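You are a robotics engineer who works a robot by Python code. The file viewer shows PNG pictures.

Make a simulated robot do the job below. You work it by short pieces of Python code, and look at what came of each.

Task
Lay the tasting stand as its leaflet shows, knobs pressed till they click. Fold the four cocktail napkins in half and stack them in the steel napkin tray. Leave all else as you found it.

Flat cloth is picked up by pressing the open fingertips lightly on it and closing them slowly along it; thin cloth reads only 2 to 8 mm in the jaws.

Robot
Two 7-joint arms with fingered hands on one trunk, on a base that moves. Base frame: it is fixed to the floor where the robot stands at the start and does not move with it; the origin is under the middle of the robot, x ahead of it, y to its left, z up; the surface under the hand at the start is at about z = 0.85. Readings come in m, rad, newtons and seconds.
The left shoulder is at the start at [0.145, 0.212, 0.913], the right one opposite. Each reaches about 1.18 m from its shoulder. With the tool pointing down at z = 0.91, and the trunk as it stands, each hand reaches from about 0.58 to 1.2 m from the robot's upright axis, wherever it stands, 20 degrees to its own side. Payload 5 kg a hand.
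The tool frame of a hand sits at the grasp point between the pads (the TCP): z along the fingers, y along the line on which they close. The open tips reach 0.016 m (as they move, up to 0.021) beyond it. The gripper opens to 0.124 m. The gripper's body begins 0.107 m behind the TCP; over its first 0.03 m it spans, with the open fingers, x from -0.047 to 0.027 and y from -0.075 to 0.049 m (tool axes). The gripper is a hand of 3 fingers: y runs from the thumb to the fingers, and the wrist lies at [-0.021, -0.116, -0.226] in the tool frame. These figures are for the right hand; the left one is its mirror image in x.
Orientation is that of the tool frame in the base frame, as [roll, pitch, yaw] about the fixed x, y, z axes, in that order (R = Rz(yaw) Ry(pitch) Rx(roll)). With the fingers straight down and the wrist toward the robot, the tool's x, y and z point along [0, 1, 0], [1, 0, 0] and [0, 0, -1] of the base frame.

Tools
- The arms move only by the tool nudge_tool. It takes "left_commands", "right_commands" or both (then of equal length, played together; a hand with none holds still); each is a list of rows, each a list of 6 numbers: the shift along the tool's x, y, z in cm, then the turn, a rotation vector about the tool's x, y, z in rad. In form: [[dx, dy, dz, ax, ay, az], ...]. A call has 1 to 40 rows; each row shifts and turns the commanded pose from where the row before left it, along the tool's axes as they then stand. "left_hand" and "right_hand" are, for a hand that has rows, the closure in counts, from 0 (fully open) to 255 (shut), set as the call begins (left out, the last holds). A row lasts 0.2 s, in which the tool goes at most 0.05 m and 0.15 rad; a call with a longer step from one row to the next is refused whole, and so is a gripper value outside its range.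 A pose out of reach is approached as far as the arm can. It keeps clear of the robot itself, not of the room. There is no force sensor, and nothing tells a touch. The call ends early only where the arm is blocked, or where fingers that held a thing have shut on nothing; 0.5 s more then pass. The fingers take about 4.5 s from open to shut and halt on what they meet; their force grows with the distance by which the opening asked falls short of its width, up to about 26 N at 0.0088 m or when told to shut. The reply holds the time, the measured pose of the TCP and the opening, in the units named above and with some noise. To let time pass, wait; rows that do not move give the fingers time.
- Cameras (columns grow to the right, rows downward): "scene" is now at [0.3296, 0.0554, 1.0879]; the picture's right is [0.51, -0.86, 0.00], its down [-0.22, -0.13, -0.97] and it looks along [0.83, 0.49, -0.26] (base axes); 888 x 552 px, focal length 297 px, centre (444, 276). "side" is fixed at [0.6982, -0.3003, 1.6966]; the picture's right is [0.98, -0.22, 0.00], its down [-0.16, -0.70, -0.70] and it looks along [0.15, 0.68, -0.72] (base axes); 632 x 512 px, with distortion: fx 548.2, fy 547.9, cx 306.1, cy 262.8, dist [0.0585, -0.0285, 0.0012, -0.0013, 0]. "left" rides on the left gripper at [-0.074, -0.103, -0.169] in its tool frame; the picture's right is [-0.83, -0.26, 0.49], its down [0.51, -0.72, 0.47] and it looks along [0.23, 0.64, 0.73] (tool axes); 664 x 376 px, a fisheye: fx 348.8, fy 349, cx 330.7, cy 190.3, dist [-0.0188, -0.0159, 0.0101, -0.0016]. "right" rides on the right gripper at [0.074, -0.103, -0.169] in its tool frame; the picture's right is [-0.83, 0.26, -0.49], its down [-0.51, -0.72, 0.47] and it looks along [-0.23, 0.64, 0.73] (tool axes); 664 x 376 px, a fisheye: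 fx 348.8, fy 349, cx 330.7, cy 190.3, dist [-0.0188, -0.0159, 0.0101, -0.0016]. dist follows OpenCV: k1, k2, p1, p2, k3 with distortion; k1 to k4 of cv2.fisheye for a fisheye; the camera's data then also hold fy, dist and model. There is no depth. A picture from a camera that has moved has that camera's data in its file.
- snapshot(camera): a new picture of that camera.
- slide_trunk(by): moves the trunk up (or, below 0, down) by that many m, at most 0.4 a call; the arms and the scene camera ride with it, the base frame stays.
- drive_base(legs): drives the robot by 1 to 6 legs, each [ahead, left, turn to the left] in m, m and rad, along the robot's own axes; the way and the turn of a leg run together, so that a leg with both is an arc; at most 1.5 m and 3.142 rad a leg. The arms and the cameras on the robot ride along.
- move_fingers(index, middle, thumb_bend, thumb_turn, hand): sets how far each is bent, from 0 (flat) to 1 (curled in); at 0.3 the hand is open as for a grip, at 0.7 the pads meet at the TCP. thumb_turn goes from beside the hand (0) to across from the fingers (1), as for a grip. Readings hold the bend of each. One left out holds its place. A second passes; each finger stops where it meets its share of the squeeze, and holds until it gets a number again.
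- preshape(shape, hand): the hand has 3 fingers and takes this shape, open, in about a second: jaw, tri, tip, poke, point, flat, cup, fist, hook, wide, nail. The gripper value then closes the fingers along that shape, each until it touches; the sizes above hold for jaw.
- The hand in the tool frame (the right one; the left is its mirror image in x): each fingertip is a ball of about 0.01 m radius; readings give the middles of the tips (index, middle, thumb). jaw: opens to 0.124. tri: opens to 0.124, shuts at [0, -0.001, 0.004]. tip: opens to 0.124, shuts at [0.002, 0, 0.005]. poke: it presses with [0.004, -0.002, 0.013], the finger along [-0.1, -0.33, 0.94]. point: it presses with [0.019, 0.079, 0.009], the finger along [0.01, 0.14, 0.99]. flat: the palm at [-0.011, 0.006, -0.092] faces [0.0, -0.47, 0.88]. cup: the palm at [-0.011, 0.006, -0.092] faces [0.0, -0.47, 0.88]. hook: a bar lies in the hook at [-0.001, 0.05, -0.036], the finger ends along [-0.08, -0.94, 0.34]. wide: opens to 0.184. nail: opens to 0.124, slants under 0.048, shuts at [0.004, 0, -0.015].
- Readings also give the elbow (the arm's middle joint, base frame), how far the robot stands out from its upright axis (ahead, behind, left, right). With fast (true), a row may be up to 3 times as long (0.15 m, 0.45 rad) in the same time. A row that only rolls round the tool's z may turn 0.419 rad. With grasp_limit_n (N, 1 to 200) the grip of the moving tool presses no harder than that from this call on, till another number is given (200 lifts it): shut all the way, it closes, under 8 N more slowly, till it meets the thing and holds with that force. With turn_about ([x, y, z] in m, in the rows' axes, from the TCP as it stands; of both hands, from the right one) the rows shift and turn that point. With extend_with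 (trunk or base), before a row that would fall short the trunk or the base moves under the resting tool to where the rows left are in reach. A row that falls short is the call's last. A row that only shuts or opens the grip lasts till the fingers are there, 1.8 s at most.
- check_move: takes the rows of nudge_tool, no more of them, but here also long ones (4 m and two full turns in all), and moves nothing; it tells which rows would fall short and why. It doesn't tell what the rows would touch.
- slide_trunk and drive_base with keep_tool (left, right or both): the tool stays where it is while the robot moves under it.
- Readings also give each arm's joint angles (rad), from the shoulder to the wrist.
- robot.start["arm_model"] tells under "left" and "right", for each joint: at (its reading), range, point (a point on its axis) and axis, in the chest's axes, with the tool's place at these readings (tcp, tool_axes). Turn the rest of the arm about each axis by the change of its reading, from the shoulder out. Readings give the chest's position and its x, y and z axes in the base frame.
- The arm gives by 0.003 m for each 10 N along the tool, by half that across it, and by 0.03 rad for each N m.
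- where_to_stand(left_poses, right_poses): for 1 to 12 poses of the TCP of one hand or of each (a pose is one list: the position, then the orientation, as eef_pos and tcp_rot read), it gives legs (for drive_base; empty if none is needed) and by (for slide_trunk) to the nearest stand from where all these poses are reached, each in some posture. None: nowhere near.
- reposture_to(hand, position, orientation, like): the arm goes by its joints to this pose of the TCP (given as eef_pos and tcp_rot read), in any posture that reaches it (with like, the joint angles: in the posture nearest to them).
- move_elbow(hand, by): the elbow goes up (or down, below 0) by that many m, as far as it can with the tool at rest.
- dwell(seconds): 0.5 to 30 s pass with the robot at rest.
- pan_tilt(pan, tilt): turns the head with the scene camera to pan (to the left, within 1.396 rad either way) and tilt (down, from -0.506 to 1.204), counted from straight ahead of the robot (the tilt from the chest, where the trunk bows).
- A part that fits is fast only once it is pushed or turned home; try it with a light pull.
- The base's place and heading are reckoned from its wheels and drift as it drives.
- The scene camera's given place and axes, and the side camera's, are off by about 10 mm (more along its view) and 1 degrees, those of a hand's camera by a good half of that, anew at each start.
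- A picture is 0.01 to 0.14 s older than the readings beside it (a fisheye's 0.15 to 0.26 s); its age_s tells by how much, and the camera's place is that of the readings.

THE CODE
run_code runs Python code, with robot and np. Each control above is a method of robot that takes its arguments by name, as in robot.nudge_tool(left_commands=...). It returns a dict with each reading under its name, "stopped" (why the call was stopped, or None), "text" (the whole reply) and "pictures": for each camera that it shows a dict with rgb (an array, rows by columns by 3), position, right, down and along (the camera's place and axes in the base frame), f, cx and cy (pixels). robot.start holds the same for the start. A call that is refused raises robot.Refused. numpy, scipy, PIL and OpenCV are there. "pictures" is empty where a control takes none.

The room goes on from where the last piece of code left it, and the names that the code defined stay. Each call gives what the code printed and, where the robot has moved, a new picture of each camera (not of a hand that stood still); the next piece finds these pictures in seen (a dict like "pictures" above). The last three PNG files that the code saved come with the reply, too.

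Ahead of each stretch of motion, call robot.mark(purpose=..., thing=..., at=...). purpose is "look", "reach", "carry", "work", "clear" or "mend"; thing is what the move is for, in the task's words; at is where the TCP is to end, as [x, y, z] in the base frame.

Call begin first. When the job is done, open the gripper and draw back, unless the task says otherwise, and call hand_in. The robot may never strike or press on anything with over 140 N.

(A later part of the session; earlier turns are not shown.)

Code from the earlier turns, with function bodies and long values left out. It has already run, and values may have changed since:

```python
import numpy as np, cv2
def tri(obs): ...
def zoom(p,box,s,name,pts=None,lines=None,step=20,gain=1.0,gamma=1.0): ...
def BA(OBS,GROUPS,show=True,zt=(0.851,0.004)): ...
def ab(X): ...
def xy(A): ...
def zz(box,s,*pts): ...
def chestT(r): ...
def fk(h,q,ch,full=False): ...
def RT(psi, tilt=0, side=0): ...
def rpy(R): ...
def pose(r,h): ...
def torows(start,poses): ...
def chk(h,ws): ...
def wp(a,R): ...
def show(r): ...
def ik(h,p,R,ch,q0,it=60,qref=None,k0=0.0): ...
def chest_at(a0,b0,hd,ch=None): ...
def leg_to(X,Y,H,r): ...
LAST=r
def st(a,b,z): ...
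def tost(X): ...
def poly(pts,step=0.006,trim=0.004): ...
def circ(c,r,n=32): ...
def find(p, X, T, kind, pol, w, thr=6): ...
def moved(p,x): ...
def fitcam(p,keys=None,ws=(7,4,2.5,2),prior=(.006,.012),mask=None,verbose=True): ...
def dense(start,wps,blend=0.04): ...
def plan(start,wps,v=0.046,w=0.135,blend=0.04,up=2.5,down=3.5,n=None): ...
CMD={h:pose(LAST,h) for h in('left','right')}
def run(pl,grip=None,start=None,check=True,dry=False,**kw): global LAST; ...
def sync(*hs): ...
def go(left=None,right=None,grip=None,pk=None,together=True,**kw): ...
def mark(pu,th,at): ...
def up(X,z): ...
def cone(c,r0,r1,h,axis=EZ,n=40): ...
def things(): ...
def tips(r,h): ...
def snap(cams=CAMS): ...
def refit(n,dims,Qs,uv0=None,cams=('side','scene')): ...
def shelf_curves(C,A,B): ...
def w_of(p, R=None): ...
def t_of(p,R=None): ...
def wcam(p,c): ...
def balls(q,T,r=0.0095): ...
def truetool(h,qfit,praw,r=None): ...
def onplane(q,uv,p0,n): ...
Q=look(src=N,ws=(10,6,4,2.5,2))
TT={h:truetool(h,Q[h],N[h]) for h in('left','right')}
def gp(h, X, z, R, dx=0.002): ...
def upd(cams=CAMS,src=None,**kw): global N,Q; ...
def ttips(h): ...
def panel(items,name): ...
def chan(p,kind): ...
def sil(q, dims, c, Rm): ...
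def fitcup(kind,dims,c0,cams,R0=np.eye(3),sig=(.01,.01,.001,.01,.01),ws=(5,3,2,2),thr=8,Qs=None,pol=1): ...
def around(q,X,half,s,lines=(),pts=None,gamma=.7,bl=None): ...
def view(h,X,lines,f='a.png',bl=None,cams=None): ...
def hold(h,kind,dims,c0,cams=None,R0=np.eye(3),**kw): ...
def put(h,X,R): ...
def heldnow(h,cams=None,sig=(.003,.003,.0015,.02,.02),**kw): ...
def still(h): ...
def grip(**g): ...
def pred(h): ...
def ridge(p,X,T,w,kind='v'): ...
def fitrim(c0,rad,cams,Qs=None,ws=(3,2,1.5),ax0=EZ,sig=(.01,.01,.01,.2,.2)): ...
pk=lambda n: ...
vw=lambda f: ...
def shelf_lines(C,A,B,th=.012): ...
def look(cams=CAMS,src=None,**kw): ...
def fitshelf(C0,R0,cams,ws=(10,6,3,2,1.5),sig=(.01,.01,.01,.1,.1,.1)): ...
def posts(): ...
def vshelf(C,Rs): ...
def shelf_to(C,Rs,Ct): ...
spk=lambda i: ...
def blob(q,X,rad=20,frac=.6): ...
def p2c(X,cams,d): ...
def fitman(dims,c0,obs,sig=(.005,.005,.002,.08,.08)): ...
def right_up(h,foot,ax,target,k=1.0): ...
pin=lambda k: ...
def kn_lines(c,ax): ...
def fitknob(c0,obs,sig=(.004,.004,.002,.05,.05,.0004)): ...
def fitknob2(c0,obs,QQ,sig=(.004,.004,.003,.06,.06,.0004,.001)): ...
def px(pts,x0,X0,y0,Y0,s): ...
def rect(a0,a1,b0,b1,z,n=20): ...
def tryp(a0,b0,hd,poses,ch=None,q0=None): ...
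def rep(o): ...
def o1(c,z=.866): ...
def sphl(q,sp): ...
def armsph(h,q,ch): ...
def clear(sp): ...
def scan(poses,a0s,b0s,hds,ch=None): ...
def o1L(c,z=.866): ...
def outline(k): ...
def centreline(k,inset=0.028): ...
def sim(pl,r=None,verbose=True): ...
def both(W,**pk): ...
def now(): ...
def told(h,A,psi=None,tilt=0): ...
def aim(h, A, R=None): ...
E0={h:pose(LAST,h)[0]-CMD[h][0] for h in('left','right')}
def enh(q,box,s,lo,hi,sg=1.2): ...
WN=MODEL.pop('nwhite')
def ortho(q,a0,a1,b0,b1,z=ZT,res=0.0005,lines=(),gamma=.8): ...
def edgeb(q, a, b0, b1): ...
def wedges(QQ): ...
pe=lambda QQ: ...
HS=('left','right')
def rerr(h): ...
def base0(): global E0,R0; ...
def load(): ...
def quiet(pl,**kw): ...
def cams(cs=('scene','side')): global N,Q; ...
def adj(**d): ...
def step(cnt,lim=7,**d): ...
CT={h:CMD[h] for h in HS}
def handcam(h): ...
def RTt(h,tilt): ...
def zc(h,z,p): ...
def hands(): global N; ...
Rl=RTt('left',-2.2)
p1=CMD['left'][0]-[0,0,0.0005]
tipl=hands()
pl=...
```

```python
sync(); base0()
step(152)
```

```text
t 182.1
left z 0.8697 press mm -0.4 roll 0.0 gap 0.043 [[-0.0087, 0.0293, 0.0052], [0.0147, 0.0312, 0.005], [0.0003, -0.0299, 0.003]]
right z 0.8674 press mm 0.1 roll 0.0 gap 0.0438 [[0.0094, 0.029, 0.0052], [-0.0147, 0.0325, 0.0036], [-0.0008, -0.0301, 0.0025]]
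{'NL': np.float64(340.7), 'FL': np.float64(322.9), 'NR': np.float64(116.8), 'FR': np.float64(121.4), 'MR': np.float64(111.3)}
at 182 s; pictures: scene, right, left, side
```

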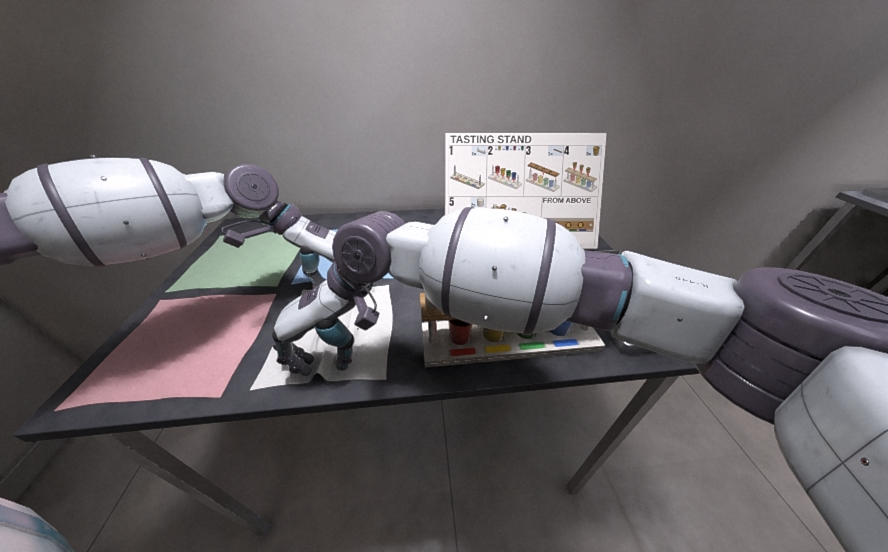

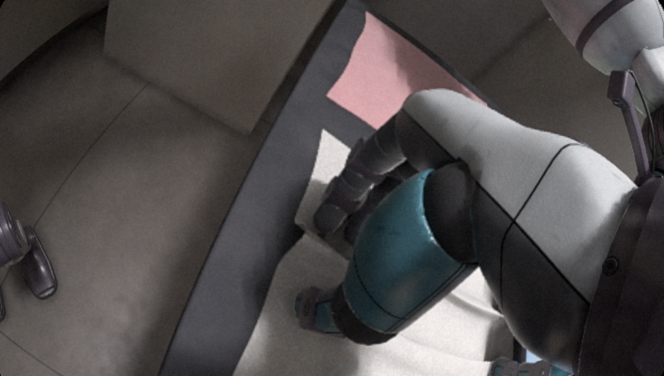

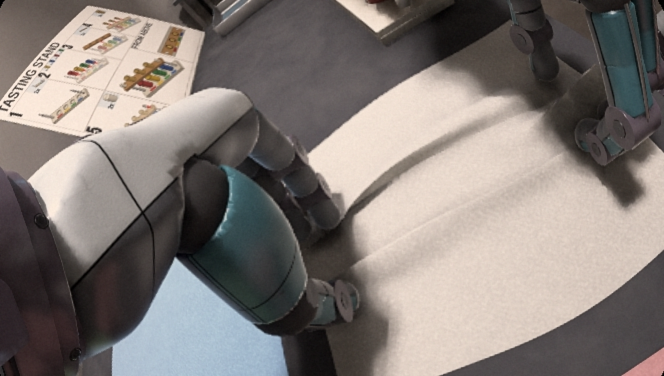

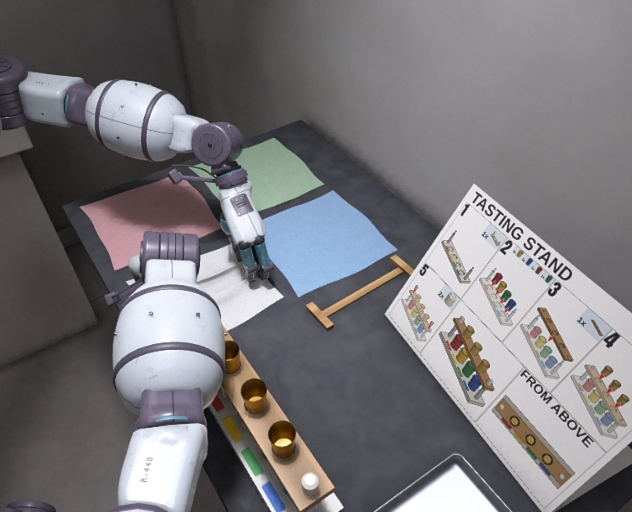

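```python
mark('mend','white napkin: draw it flat again',CMD['right'][0])
step(30)
tipl=hands()
panel([ortho(Q[c],.62,.92,.07,.39,lines=[WN[0]]+tipl,gamma=1.3) for c in('left','side','scene')],'a.png')
```

```text
t 183.6
left z 0.8700 press mm -0.1 roll 0.0 gap 0.11 [[-0.0094, 0.0646, 0.0051], [0.0151, 0.0649, 0.0048], [-0.0009, -0.0665, 0.0047]]
right z 0.8671 press mm -0.2 roll 0.002 gap 0.1094 [[0.0082, 0.0634, 0.0054], [-0.0154, 0.0653, 0.0046], [-0.0001, -0.0662, 0.0034]]
{'NL': np.float64(366.0), 'FL': np.float64(339.2), 'NR': np.float64(122.4), 'FR': np.float64(113.8), 'MR': np.float64(109.8)}
at 184 s; pictures: scene, right, left, side, a.png
```

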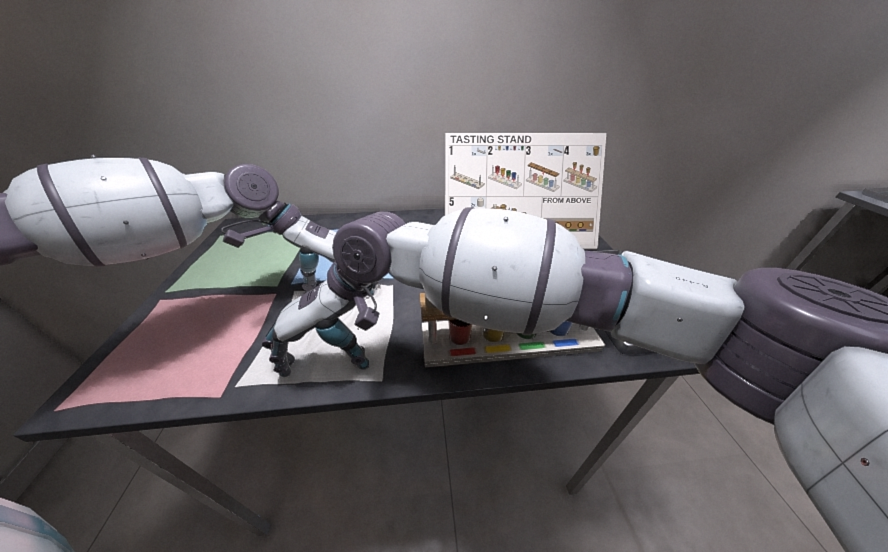

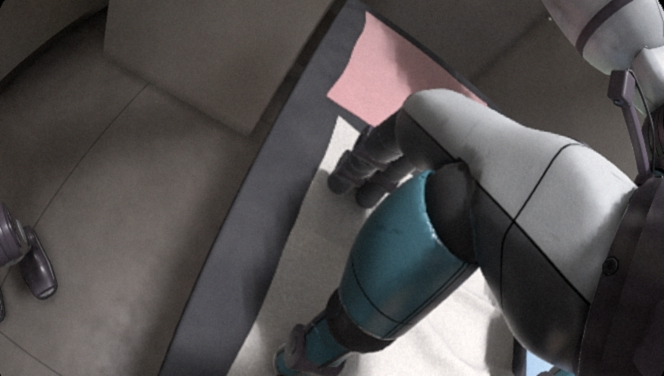

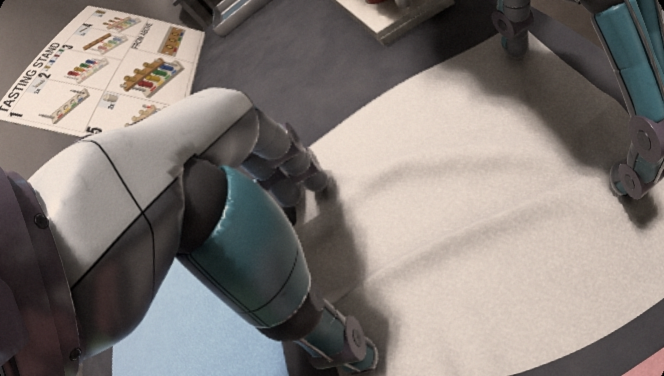

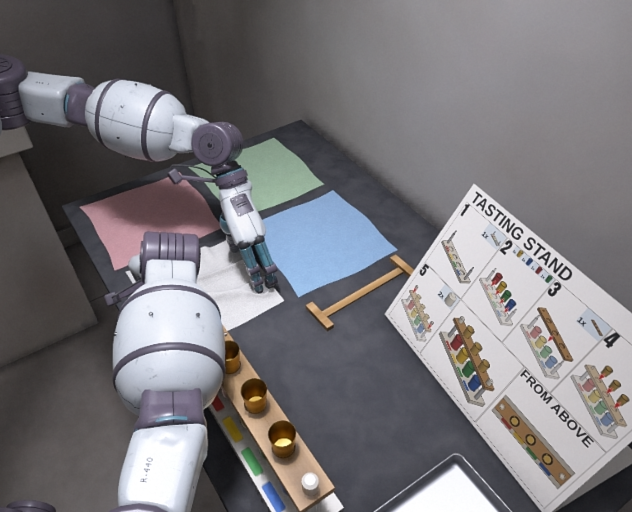

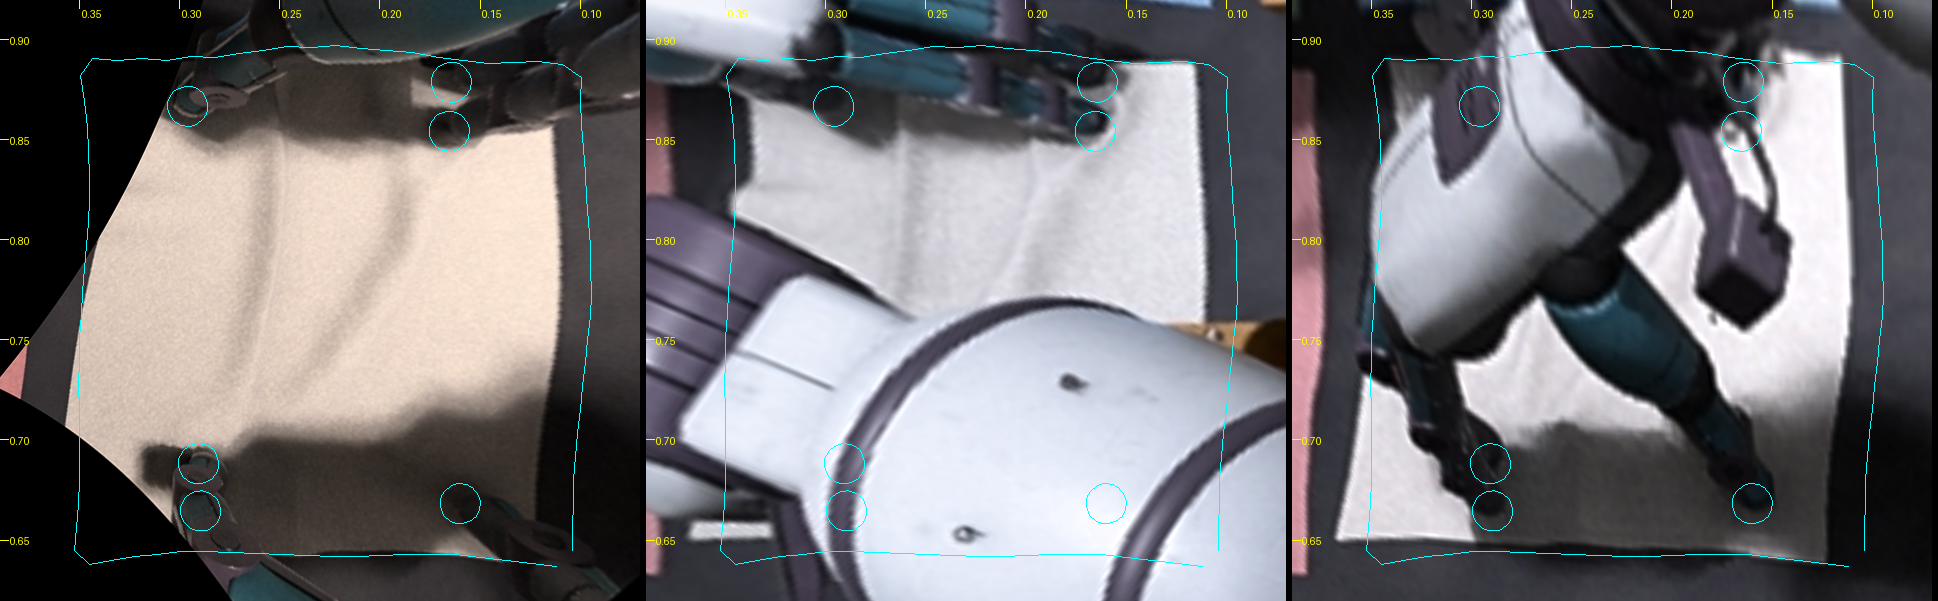

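```python
mark('reach','white napkin',CMD['right'][0])
ZF={'left':0.8698,'right':0.8673}; TILT={'left':1.4,'right':0.8}; PSI={'left':-95,'right':85}
tgt={'left':(0.866,0.2265),'right':(0.674,0.244)}
G={h:up((CMD[h][0]+xy(np.array([*tgt[h],0]))-TT[h][0])[:2],ZF[h]) for h in HS}
r=quiet(both({h:[(CMD[h][0]+[0,0,0.016],CMD[h][1],0.006),(G[h]+[0,0,0.016],RTt(h,TILT[h]))] for h in HS},v=0.012))
r=quiet({h:still(h) for h in HS},grip={h:187 for h in HS},grasp_limit_n=15); load()
if max(LAST[h+'_finger_gap'] for h in HS)>0.037: r=quiet({h:still(h)*4 for h in HS}); load()
base0(); print(E0)
r=quiet(both({h:[(G[h]-[0,0,E0[h][2]+0.0002],CMD[h][1])] for h in HS},v=0.006,down=3)); load(); cams()
def wedges(QQ):
    return {'NL':edgeb(QQ['scene'],.67,.374,.30),'FL':edgeb(QQ['side'],.865,.368,.29),'NR':edgeb(QQ['scene'],.665,.085,.17),'FR':edgeb(QQ['side'],.865,.085,.17),'MR':edgeb(QQ['side'],.79,.085,.17)}
pe(Q)
```

```text
left z 0.8857 press mm -0.1 roll -0.0021 gap 0.0342 [[-0.0078, 0.0262, 0.0051], [0.0156, 0.026, 0.0041], [-0.0001, -0.0264, 0.0033]]
right z 0.8835 press mm 0.2 roll -0.0014 gap 0.033 [[0.0072, 0.0257, 0.0047], [-0.0157, 0.0259, 0.005], [-0.0001, -0.0276, 0.0035]]
{'left': array([ 0.0001,  0.0001, -0.0001]), 'right': array([-0.0001, -0.0005,  0.0002])}
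left z 0.8698 press mm 0.2 roll 0.0 gap 0.0344 [[-0.0078, 0.0262, 0.0051], [0.0156, 0.026, 0.0041], [0.0, -0.0283, 0.0036]]
right z 0.8679 press mm 0.8 roll -0.002 gap 0.0326 [[0.0072, 0.0257, 0.0047], [-0.0159, 0.0266, 0.0045], [-0.0001, -0.0276, 0.0035]]
{'NL': np.float64(365.0), 'FL': np.float64(339.7), 'NR': np.float64(122.6), 'FR': np.float64(113.8), 'MR': np.float64(109.8)}
at 189 s; pictures: scene, right, left, side
```

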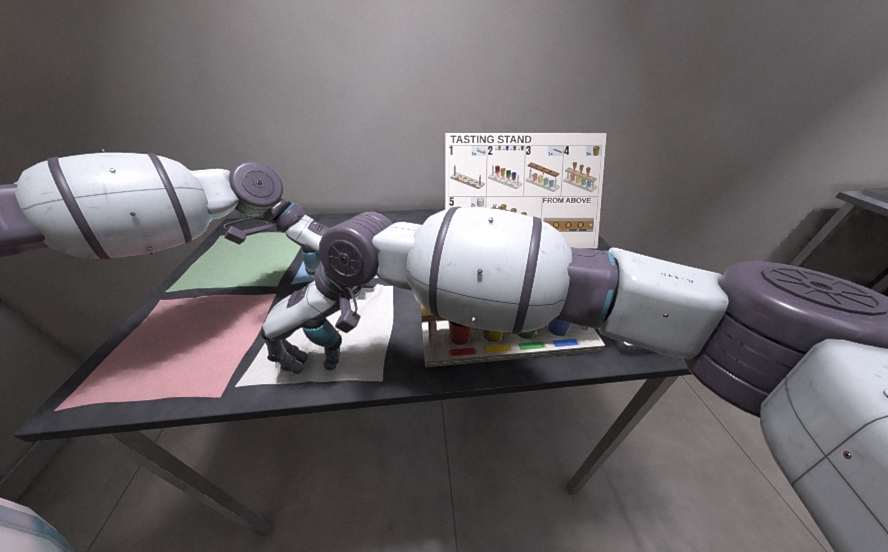

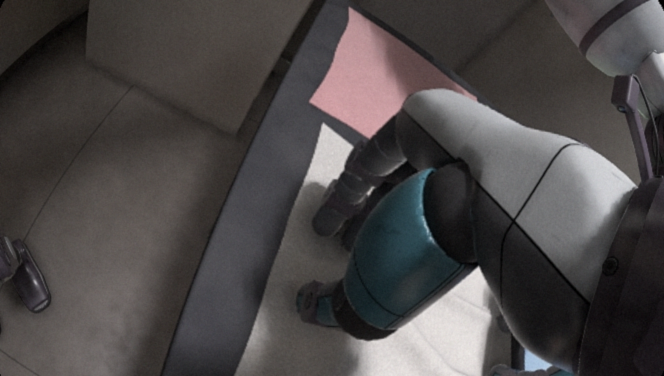

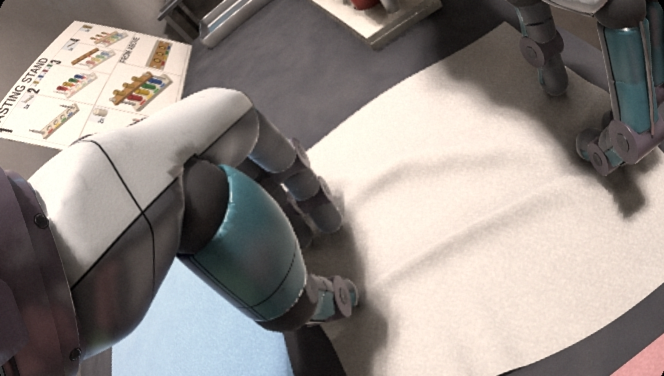

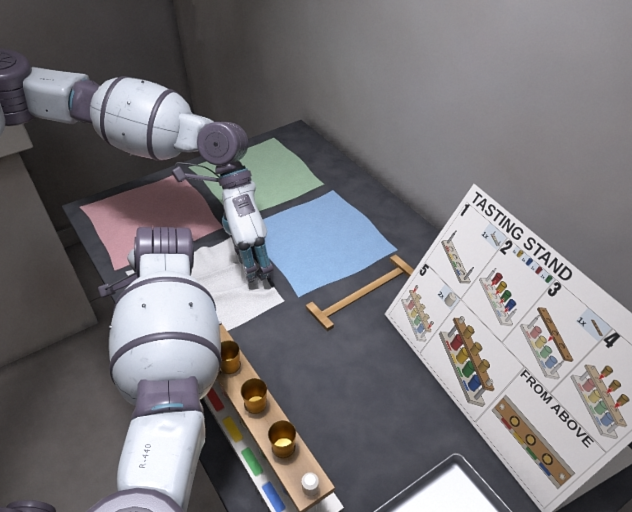

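```python
mark('work','white napkin: pinch the centre line',CMD['right'][0])
step(207)
```

```text
t 190.4
left z 0.8694 press mm -0.2 roll 0.0 gap 0.0204 [[-0.0078, 0.0186, 0.0052], [0.016, 0.0209, 0.005], [-0.0009, -0.0187, 0.0029]]
right z 0.8669 press mm -0.2 roll 0.0 gap 0.0228 [[0.008, 0.0183, 0.0038], [-0.0155, 0.0204, 0.0036], [0.0, -0.0147, 0.0027]]
{'NL': np.float64(365.0), 'FL': np.float64(339.4), 'NR': np.float64(124.6), 'FR': np.float64(112.8), 'MR': np.float64(109.8)}
at 190 s; pictures: scene, right, left, side
```

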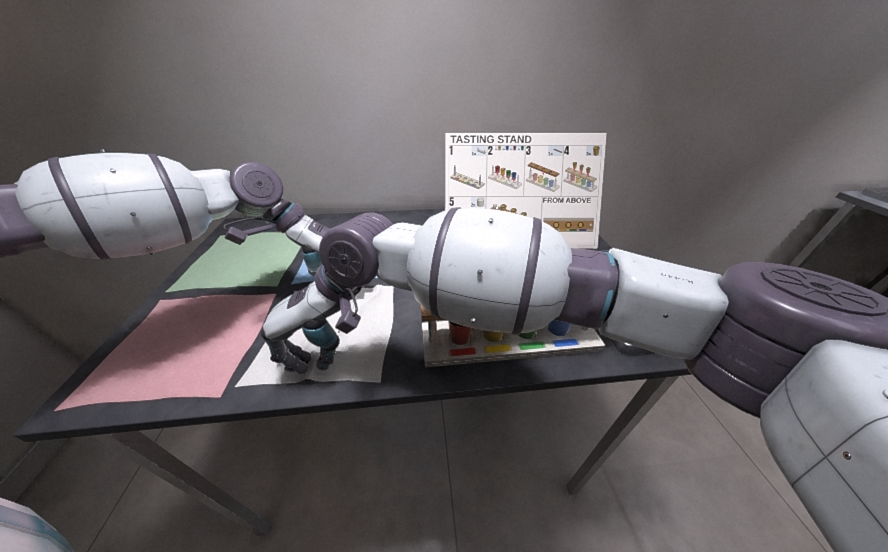

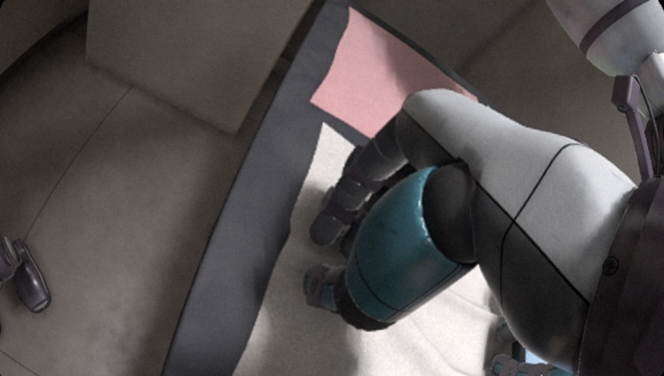

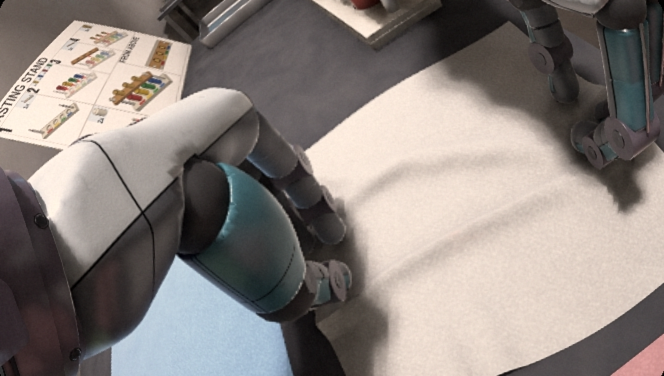

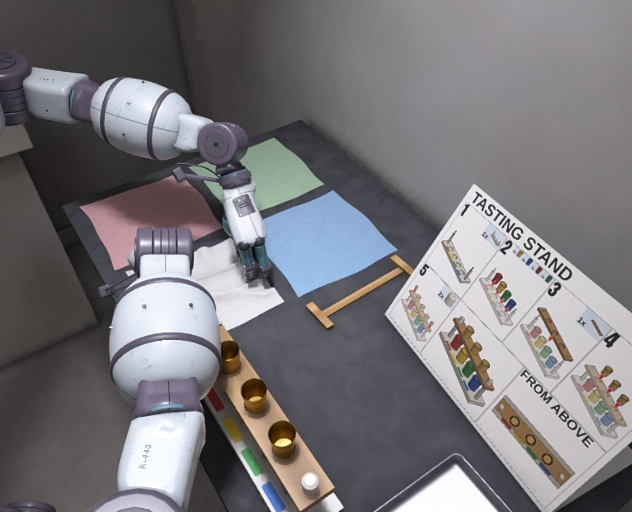

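```python
quiet(adj(left=(-1.3,-0.4),right=(-1.2,0))); load()
```

```text
STOPPED stopped in row 1 (left hand): the held thing left the tool; the commanded pose is now the measured one
left z 0.8699 press mm 1.6 roll -0.005 gap 0.0218 [[-0.0083, 0.0212, 0.005], [0.016, 0.0209, 0.005], [0.0004, -0.0216, 0.0043]]
right z 0.8671 press mm 1.2 roll 0.0 gap 0.0216 [[0.0078, 0.0196, 0.0042], [-0.0155, 0.0204, 0.0036], [0.0, -0.0175, 0.0025]]
at 191 s; pictures: scene, side
```

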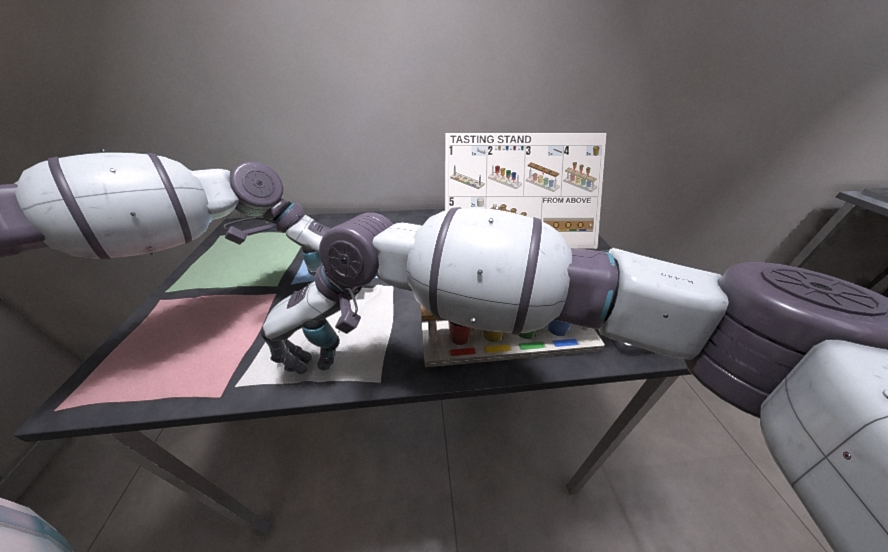

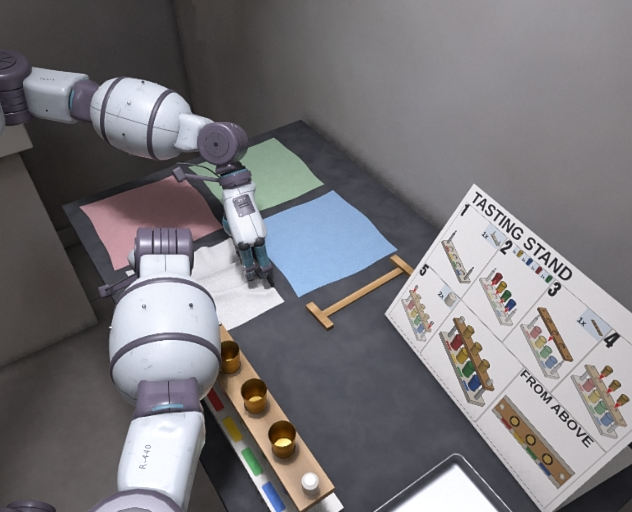

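```python
print(LAST['text'][-600:])
sync(); base0()
quiet(adj(left=(-1.0,0),right=(-1.0,0))); load()
```

```text
-1.599, 1.696, 1.621, -0.948, -0.346]
right_elbow: [0.5539, -0.0919, 1.094]
left joints allow a turn about the tool's z of: [2.443, -3.316]
right joints allow a turn about the tool's z of: [2.269, -1.222]
trunk travel left (down, up): [-0.363, 0.201]
robot x, y, heading: [0.0517, 0.171, -0.241]
stands out: [0.64, 0.28, 0.77, 0.28]
chest position: [0.1161, 0.1522, 1.1798]
chest axes: [[0.8237, -0.2064, -0.5282], [0.2431, 0.97, 0.0001], [0.5123, -0.1285, 0.8491]]
head pan, tilt: [0.501, 0.682]
stopped in row 1 (left hand): the held thing left the tool; the commanded pose is now the measured one
left z 0.8701 press mm 1.2 roll -0.0002 gap 0.0218 [[-0.0083, 0.0212, 0.005], [0.016, 0.0209, 0.005], [-0.0004, -0.023, 0.0042]]
right z 0.8675 press mm 1.4 roll 0.0 gap 0.0204 [[0.0081, 0.0188, 0.005], [-0.0157, 0.0198, 0.0053], [0.0006, -0.0179, 0.0031]]
at 191 s; pictures: scene, side
```

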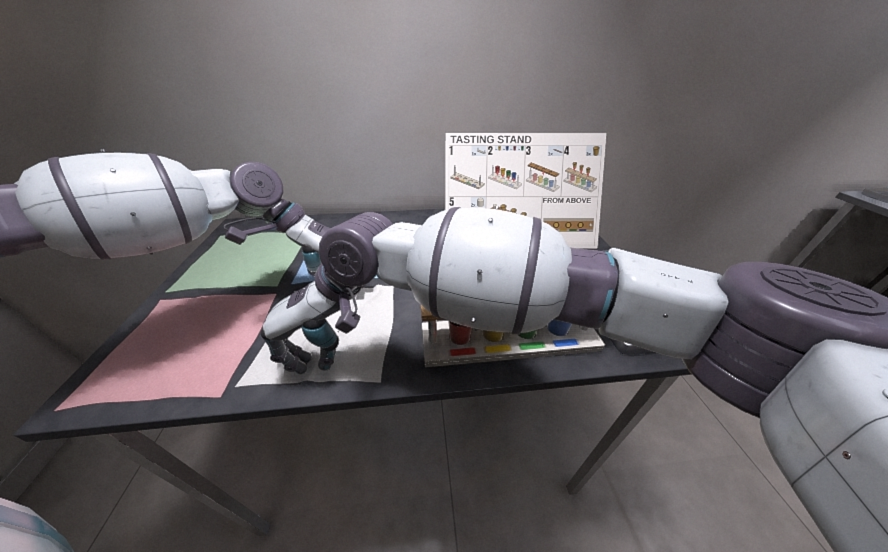

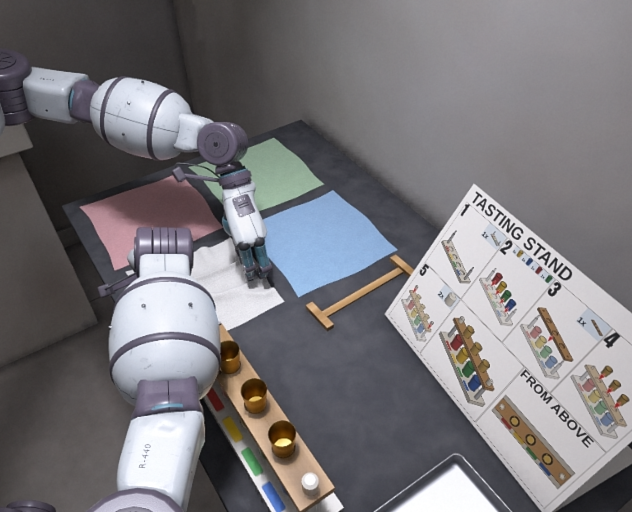

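```python
mark('mend','white napkin: reopen for the pinch',CMD['right'][0])
G={h:up(CMD[h][0][:2],ZF[h]) for h in HS}; GR={h:RTt(h,TILT[h]) for h in HS}
r=quiet({h:[(G[h]+[0,0,d],GR[h]) for d in(0.005,0.012)] for h in HS})
r=quiet({h:still(h) for h in HS},grip={'left':124,'right':112},grasp_limit_n=15); load()
base0(); print(E0)
r=quiet(both({h:[(G[h]-[0,0,E0[h][2]+0.0001],GR[h])] for h in HS},v=0.006,down=3)); load(); cams(); pe(Q)
mark('work','white napkin: pinch the centre line',CMD['right'][0])
step(160)
```

```text
left z 0.8813 press mm -0.5 roll -0.0012 gap 0.0608 [[-0.0097, 0.0411, 0.0048], [0.015, 0.0416, 0.0051], [-0.0003, -0.0425, 0.0041]]
right z 0.8790 press mm -0.3 roll -0.0014 gap 0.0676 [[0.0086, 0.0438, 0.004], [-0.0157, 0.0443, 0.005], [0.0007, -0.0454, 0.0039]]
{'left': array([-0.0005,  0.0004, -0.0005]), 'right': array([ 0.0002,  0.0003, -0.0003])}
left z 0.8699 press mm 0.2 roll -0.0 gap 0.0608 [[-0.0097, 0.0411, 0.0048], [0.015, 0.0416, 0.0051], [-0.0003, -0.0425, 0.0041]]
right z 0.8679 press mm 0.7 roll -0.0 gap 0.068 [[0.0086, 0.0438, 0.004], [-0.0157, 0.0443, 0.005], [0.0007, -0.0454, 0.0039]]
{'NL': np.float64(365.2), 'FL': np.float64(339.7), 'NR': np.float64(124.4), 'FR': np.float64(113.1), 'MR': np.float64(109.8)}
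t 196.5
left z 0.8699 press mm 0.2 roll -0.0 gap 0.04 [[-0.0078, 0.0283, 0.0054], [0.0159, 0.0296, 0.0035], [0.0003, -0.0288, 0.0027]]
right z 0.8677 press mm 0.5 roll -0.0 gap 0.0402 [[0.0078, 0.0256, 0.0046], [-0.0145, 0.0278, 0.0037], [0.0002, -0.0311, 0.0027]]
{'NL': np.float64(353.4), 'FL': np.float64(335.6), 'NR': np.float64(135.1), 'FR': np.float64(125.4), 'MR': np.float64(120.1)}
at 197 s; pictures: scene, right, left, side
```

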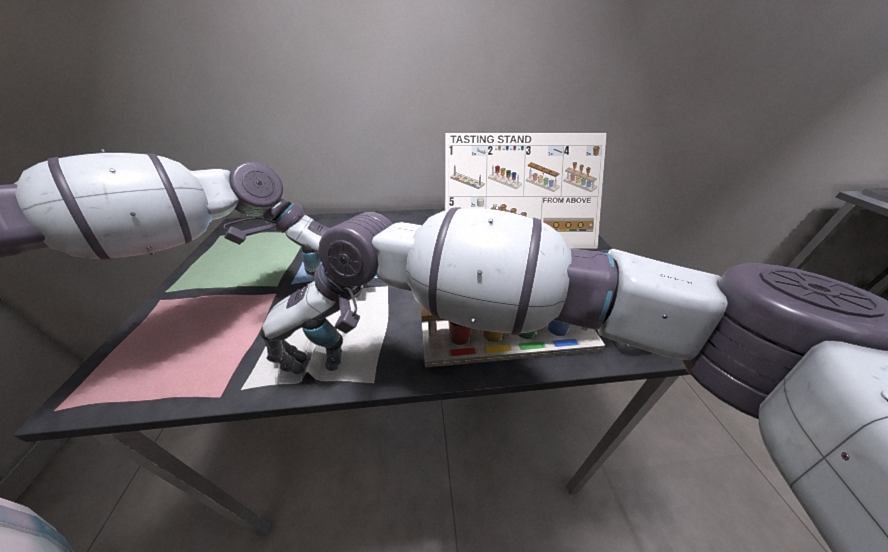

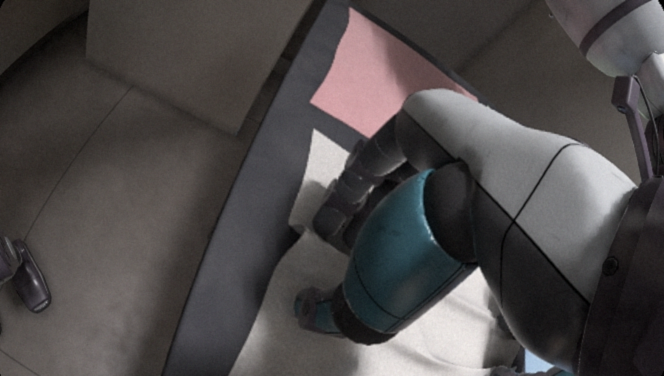

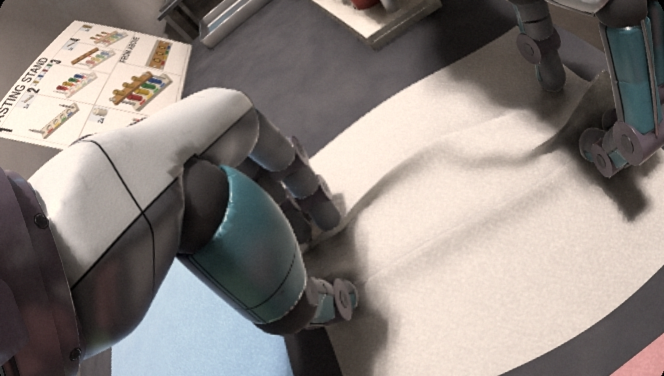

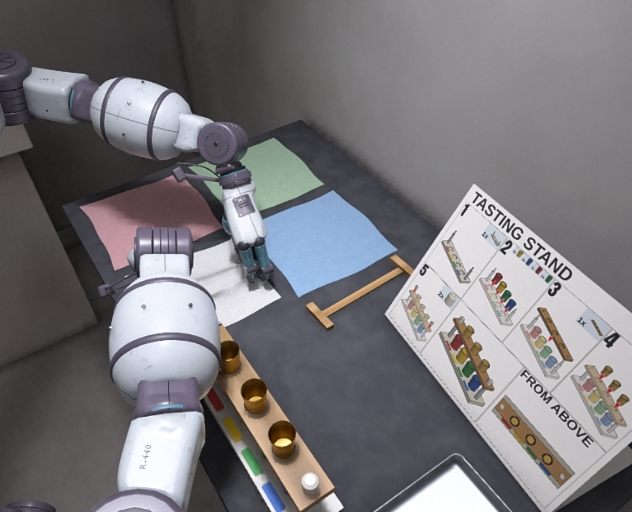

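```python
step(255)
if max(LAST[h+'_finger_gap'] for h in HS)>0.009:
    r=quiet({h:still(h)*5 for h in HS}); load(); cams(); pe(Q)
tipl=hands()
panel([zoom(Q['left'],(280,170,400,330),5,'/tmp/t.bmp',gamma=.6),zoom(Q['right'],(260,170,380,330),5,'/tmp/t.bmp',gamma=.6),zoom(Q['scene'],(265,325,355,400),7,'/tmp/t.bmp',gamma=.6)],'a.png')
```

```text
t 197.3
left z 0.8698 press mm 0.1 roll -0.0 gap 0.0328 [[-0.0084, 0.021, 0.0032], [0.0155, 0.0254, 0.0044], [-0.0012, -0.0202, 0.0022]]
right z 0.8674 press mm 0.2 roll -0.0 gap 0.0318 [[0.0073, 0.0199, 0.0035], [-0.0146, 0.023, 0.0044], [0.0016, -0.0237, 0.0024]]
{'NL': np.float64(352.7), 'FL': np.float64(331.6), 'NR': np.float64(139.2), 'FR': np.float64(127.1), 'MR': np.float64(122.6)}
left z 0.8702 press mm 0.5 roll -0.0 gap 0.0156 [[-0.0086, 0.0131, 0.0049], [0.0151, 0.0159, 0.0047], [-0.0011, -0.012, 0.0012]]
right z 0.8689 press mm 1.7 roll 0.0002 gap 0.0 [[0.0083, 0.0053, 0.0059], [-0.0168, 0.0022, 0.0055], [-0.0004, -0.0125, 0.0053]]
{'NL': np.float64(338.9), 'FL': np.float64(322.6), 'NR': np.float64(138.9), 'FR': np.float64(132.6), 'MR': np.float64(125.6)}
at 200 s; pictures: scene, right, left, side, a.png
```

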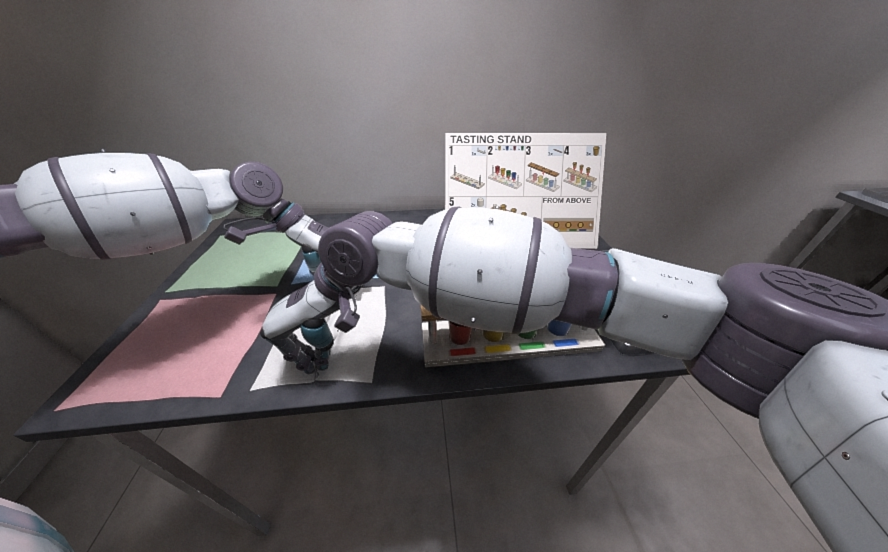

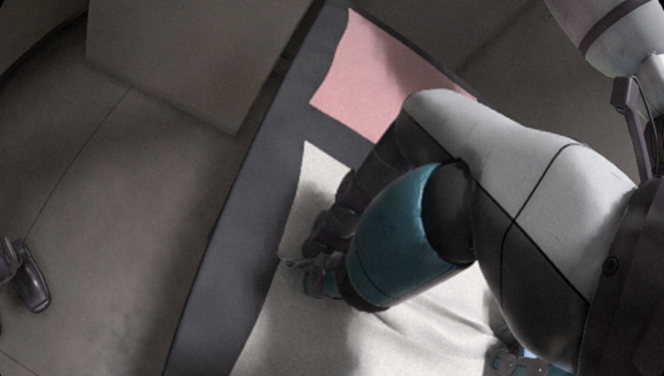

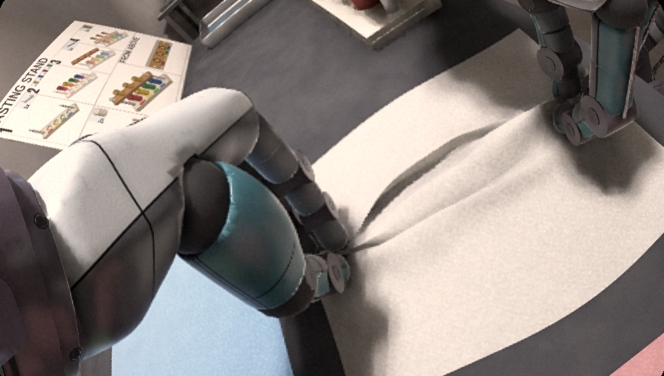

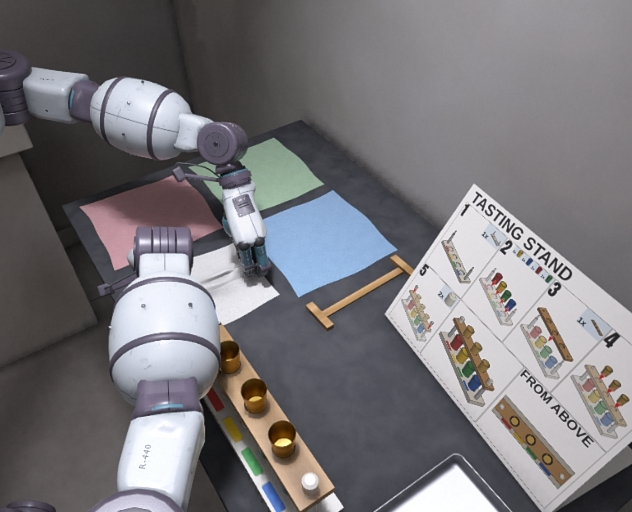

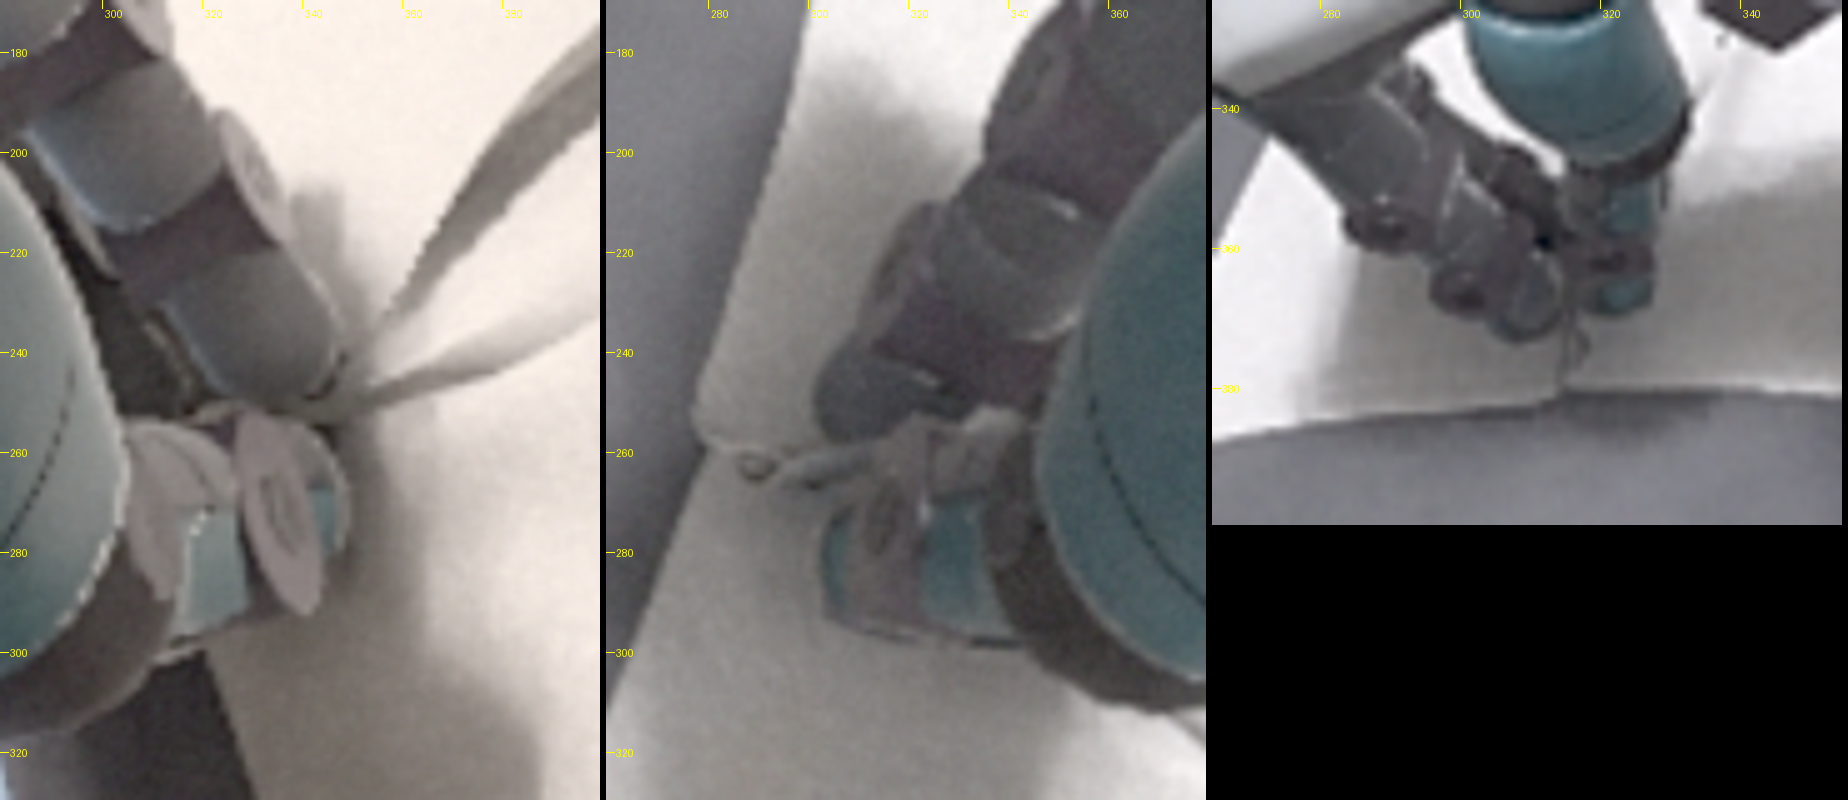

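```python
r=quiet({h:still(h)*2 for h in HS},grip={h:255 for h in HS},grasp_limit_n=14); load()
if r['stopped']: sync()
mark('work','white napkin: lift it by the centre line so it folds',CMD['right'][0]+[0,0,0.04])
r=quiet({h:[(CMD[h][0]+[0,0,d],CMD[h][1]) for d in(0.003,0.009,0.018,0.028,0.036,0.04)] for h in HS}); load()
tipl=hands()
panel([zoom(Q['left'],(280,170,400,330),5,'/tmp/t.bmp',gamma=.6),zoom(Q['right'],(260,170,380,330),5,'/tmp/t.bmp',gamma=.6),zoom(Q['scene'],(255,305,355,400),7,'/tmp/t.bmp',gamma=.6)],'a.png')
```

```text
left z 0.8702 press mm 0.5 roll -0.0 gap 0.0084 [[-0.0094, 0.0098, 0.0032], [0.015, 0.0095, 0.0037], [-0.0013, -0.0078, 0.0008]]
right z 0.8688 press mm 1.6 roll -0.0 gap 0.0 [[0.0086, 0.0031, 0.0048], [-0.0148, 0.0018, 0.0047], [0.0006, -0.0138, 0.0049]]
left z 0.9101 press mm 0.4 roll -0.0002 gap 0.0028 [[-0.008, 0.0105, 0.005], [0.0161, 0.0069, 0.0027], [-0.0008, -0.0074, 0.0015]]
right z 0.9078 press mm 0.6 roll -0.0 gap 0.0 [[0.0086, 0.0031, 0.0048], [-0.0148, 0.0018, 0.0047], [0.0006, -0.0138, 0.0049]]
at 203 s; pictures: scene, right, left, side, a.png
```

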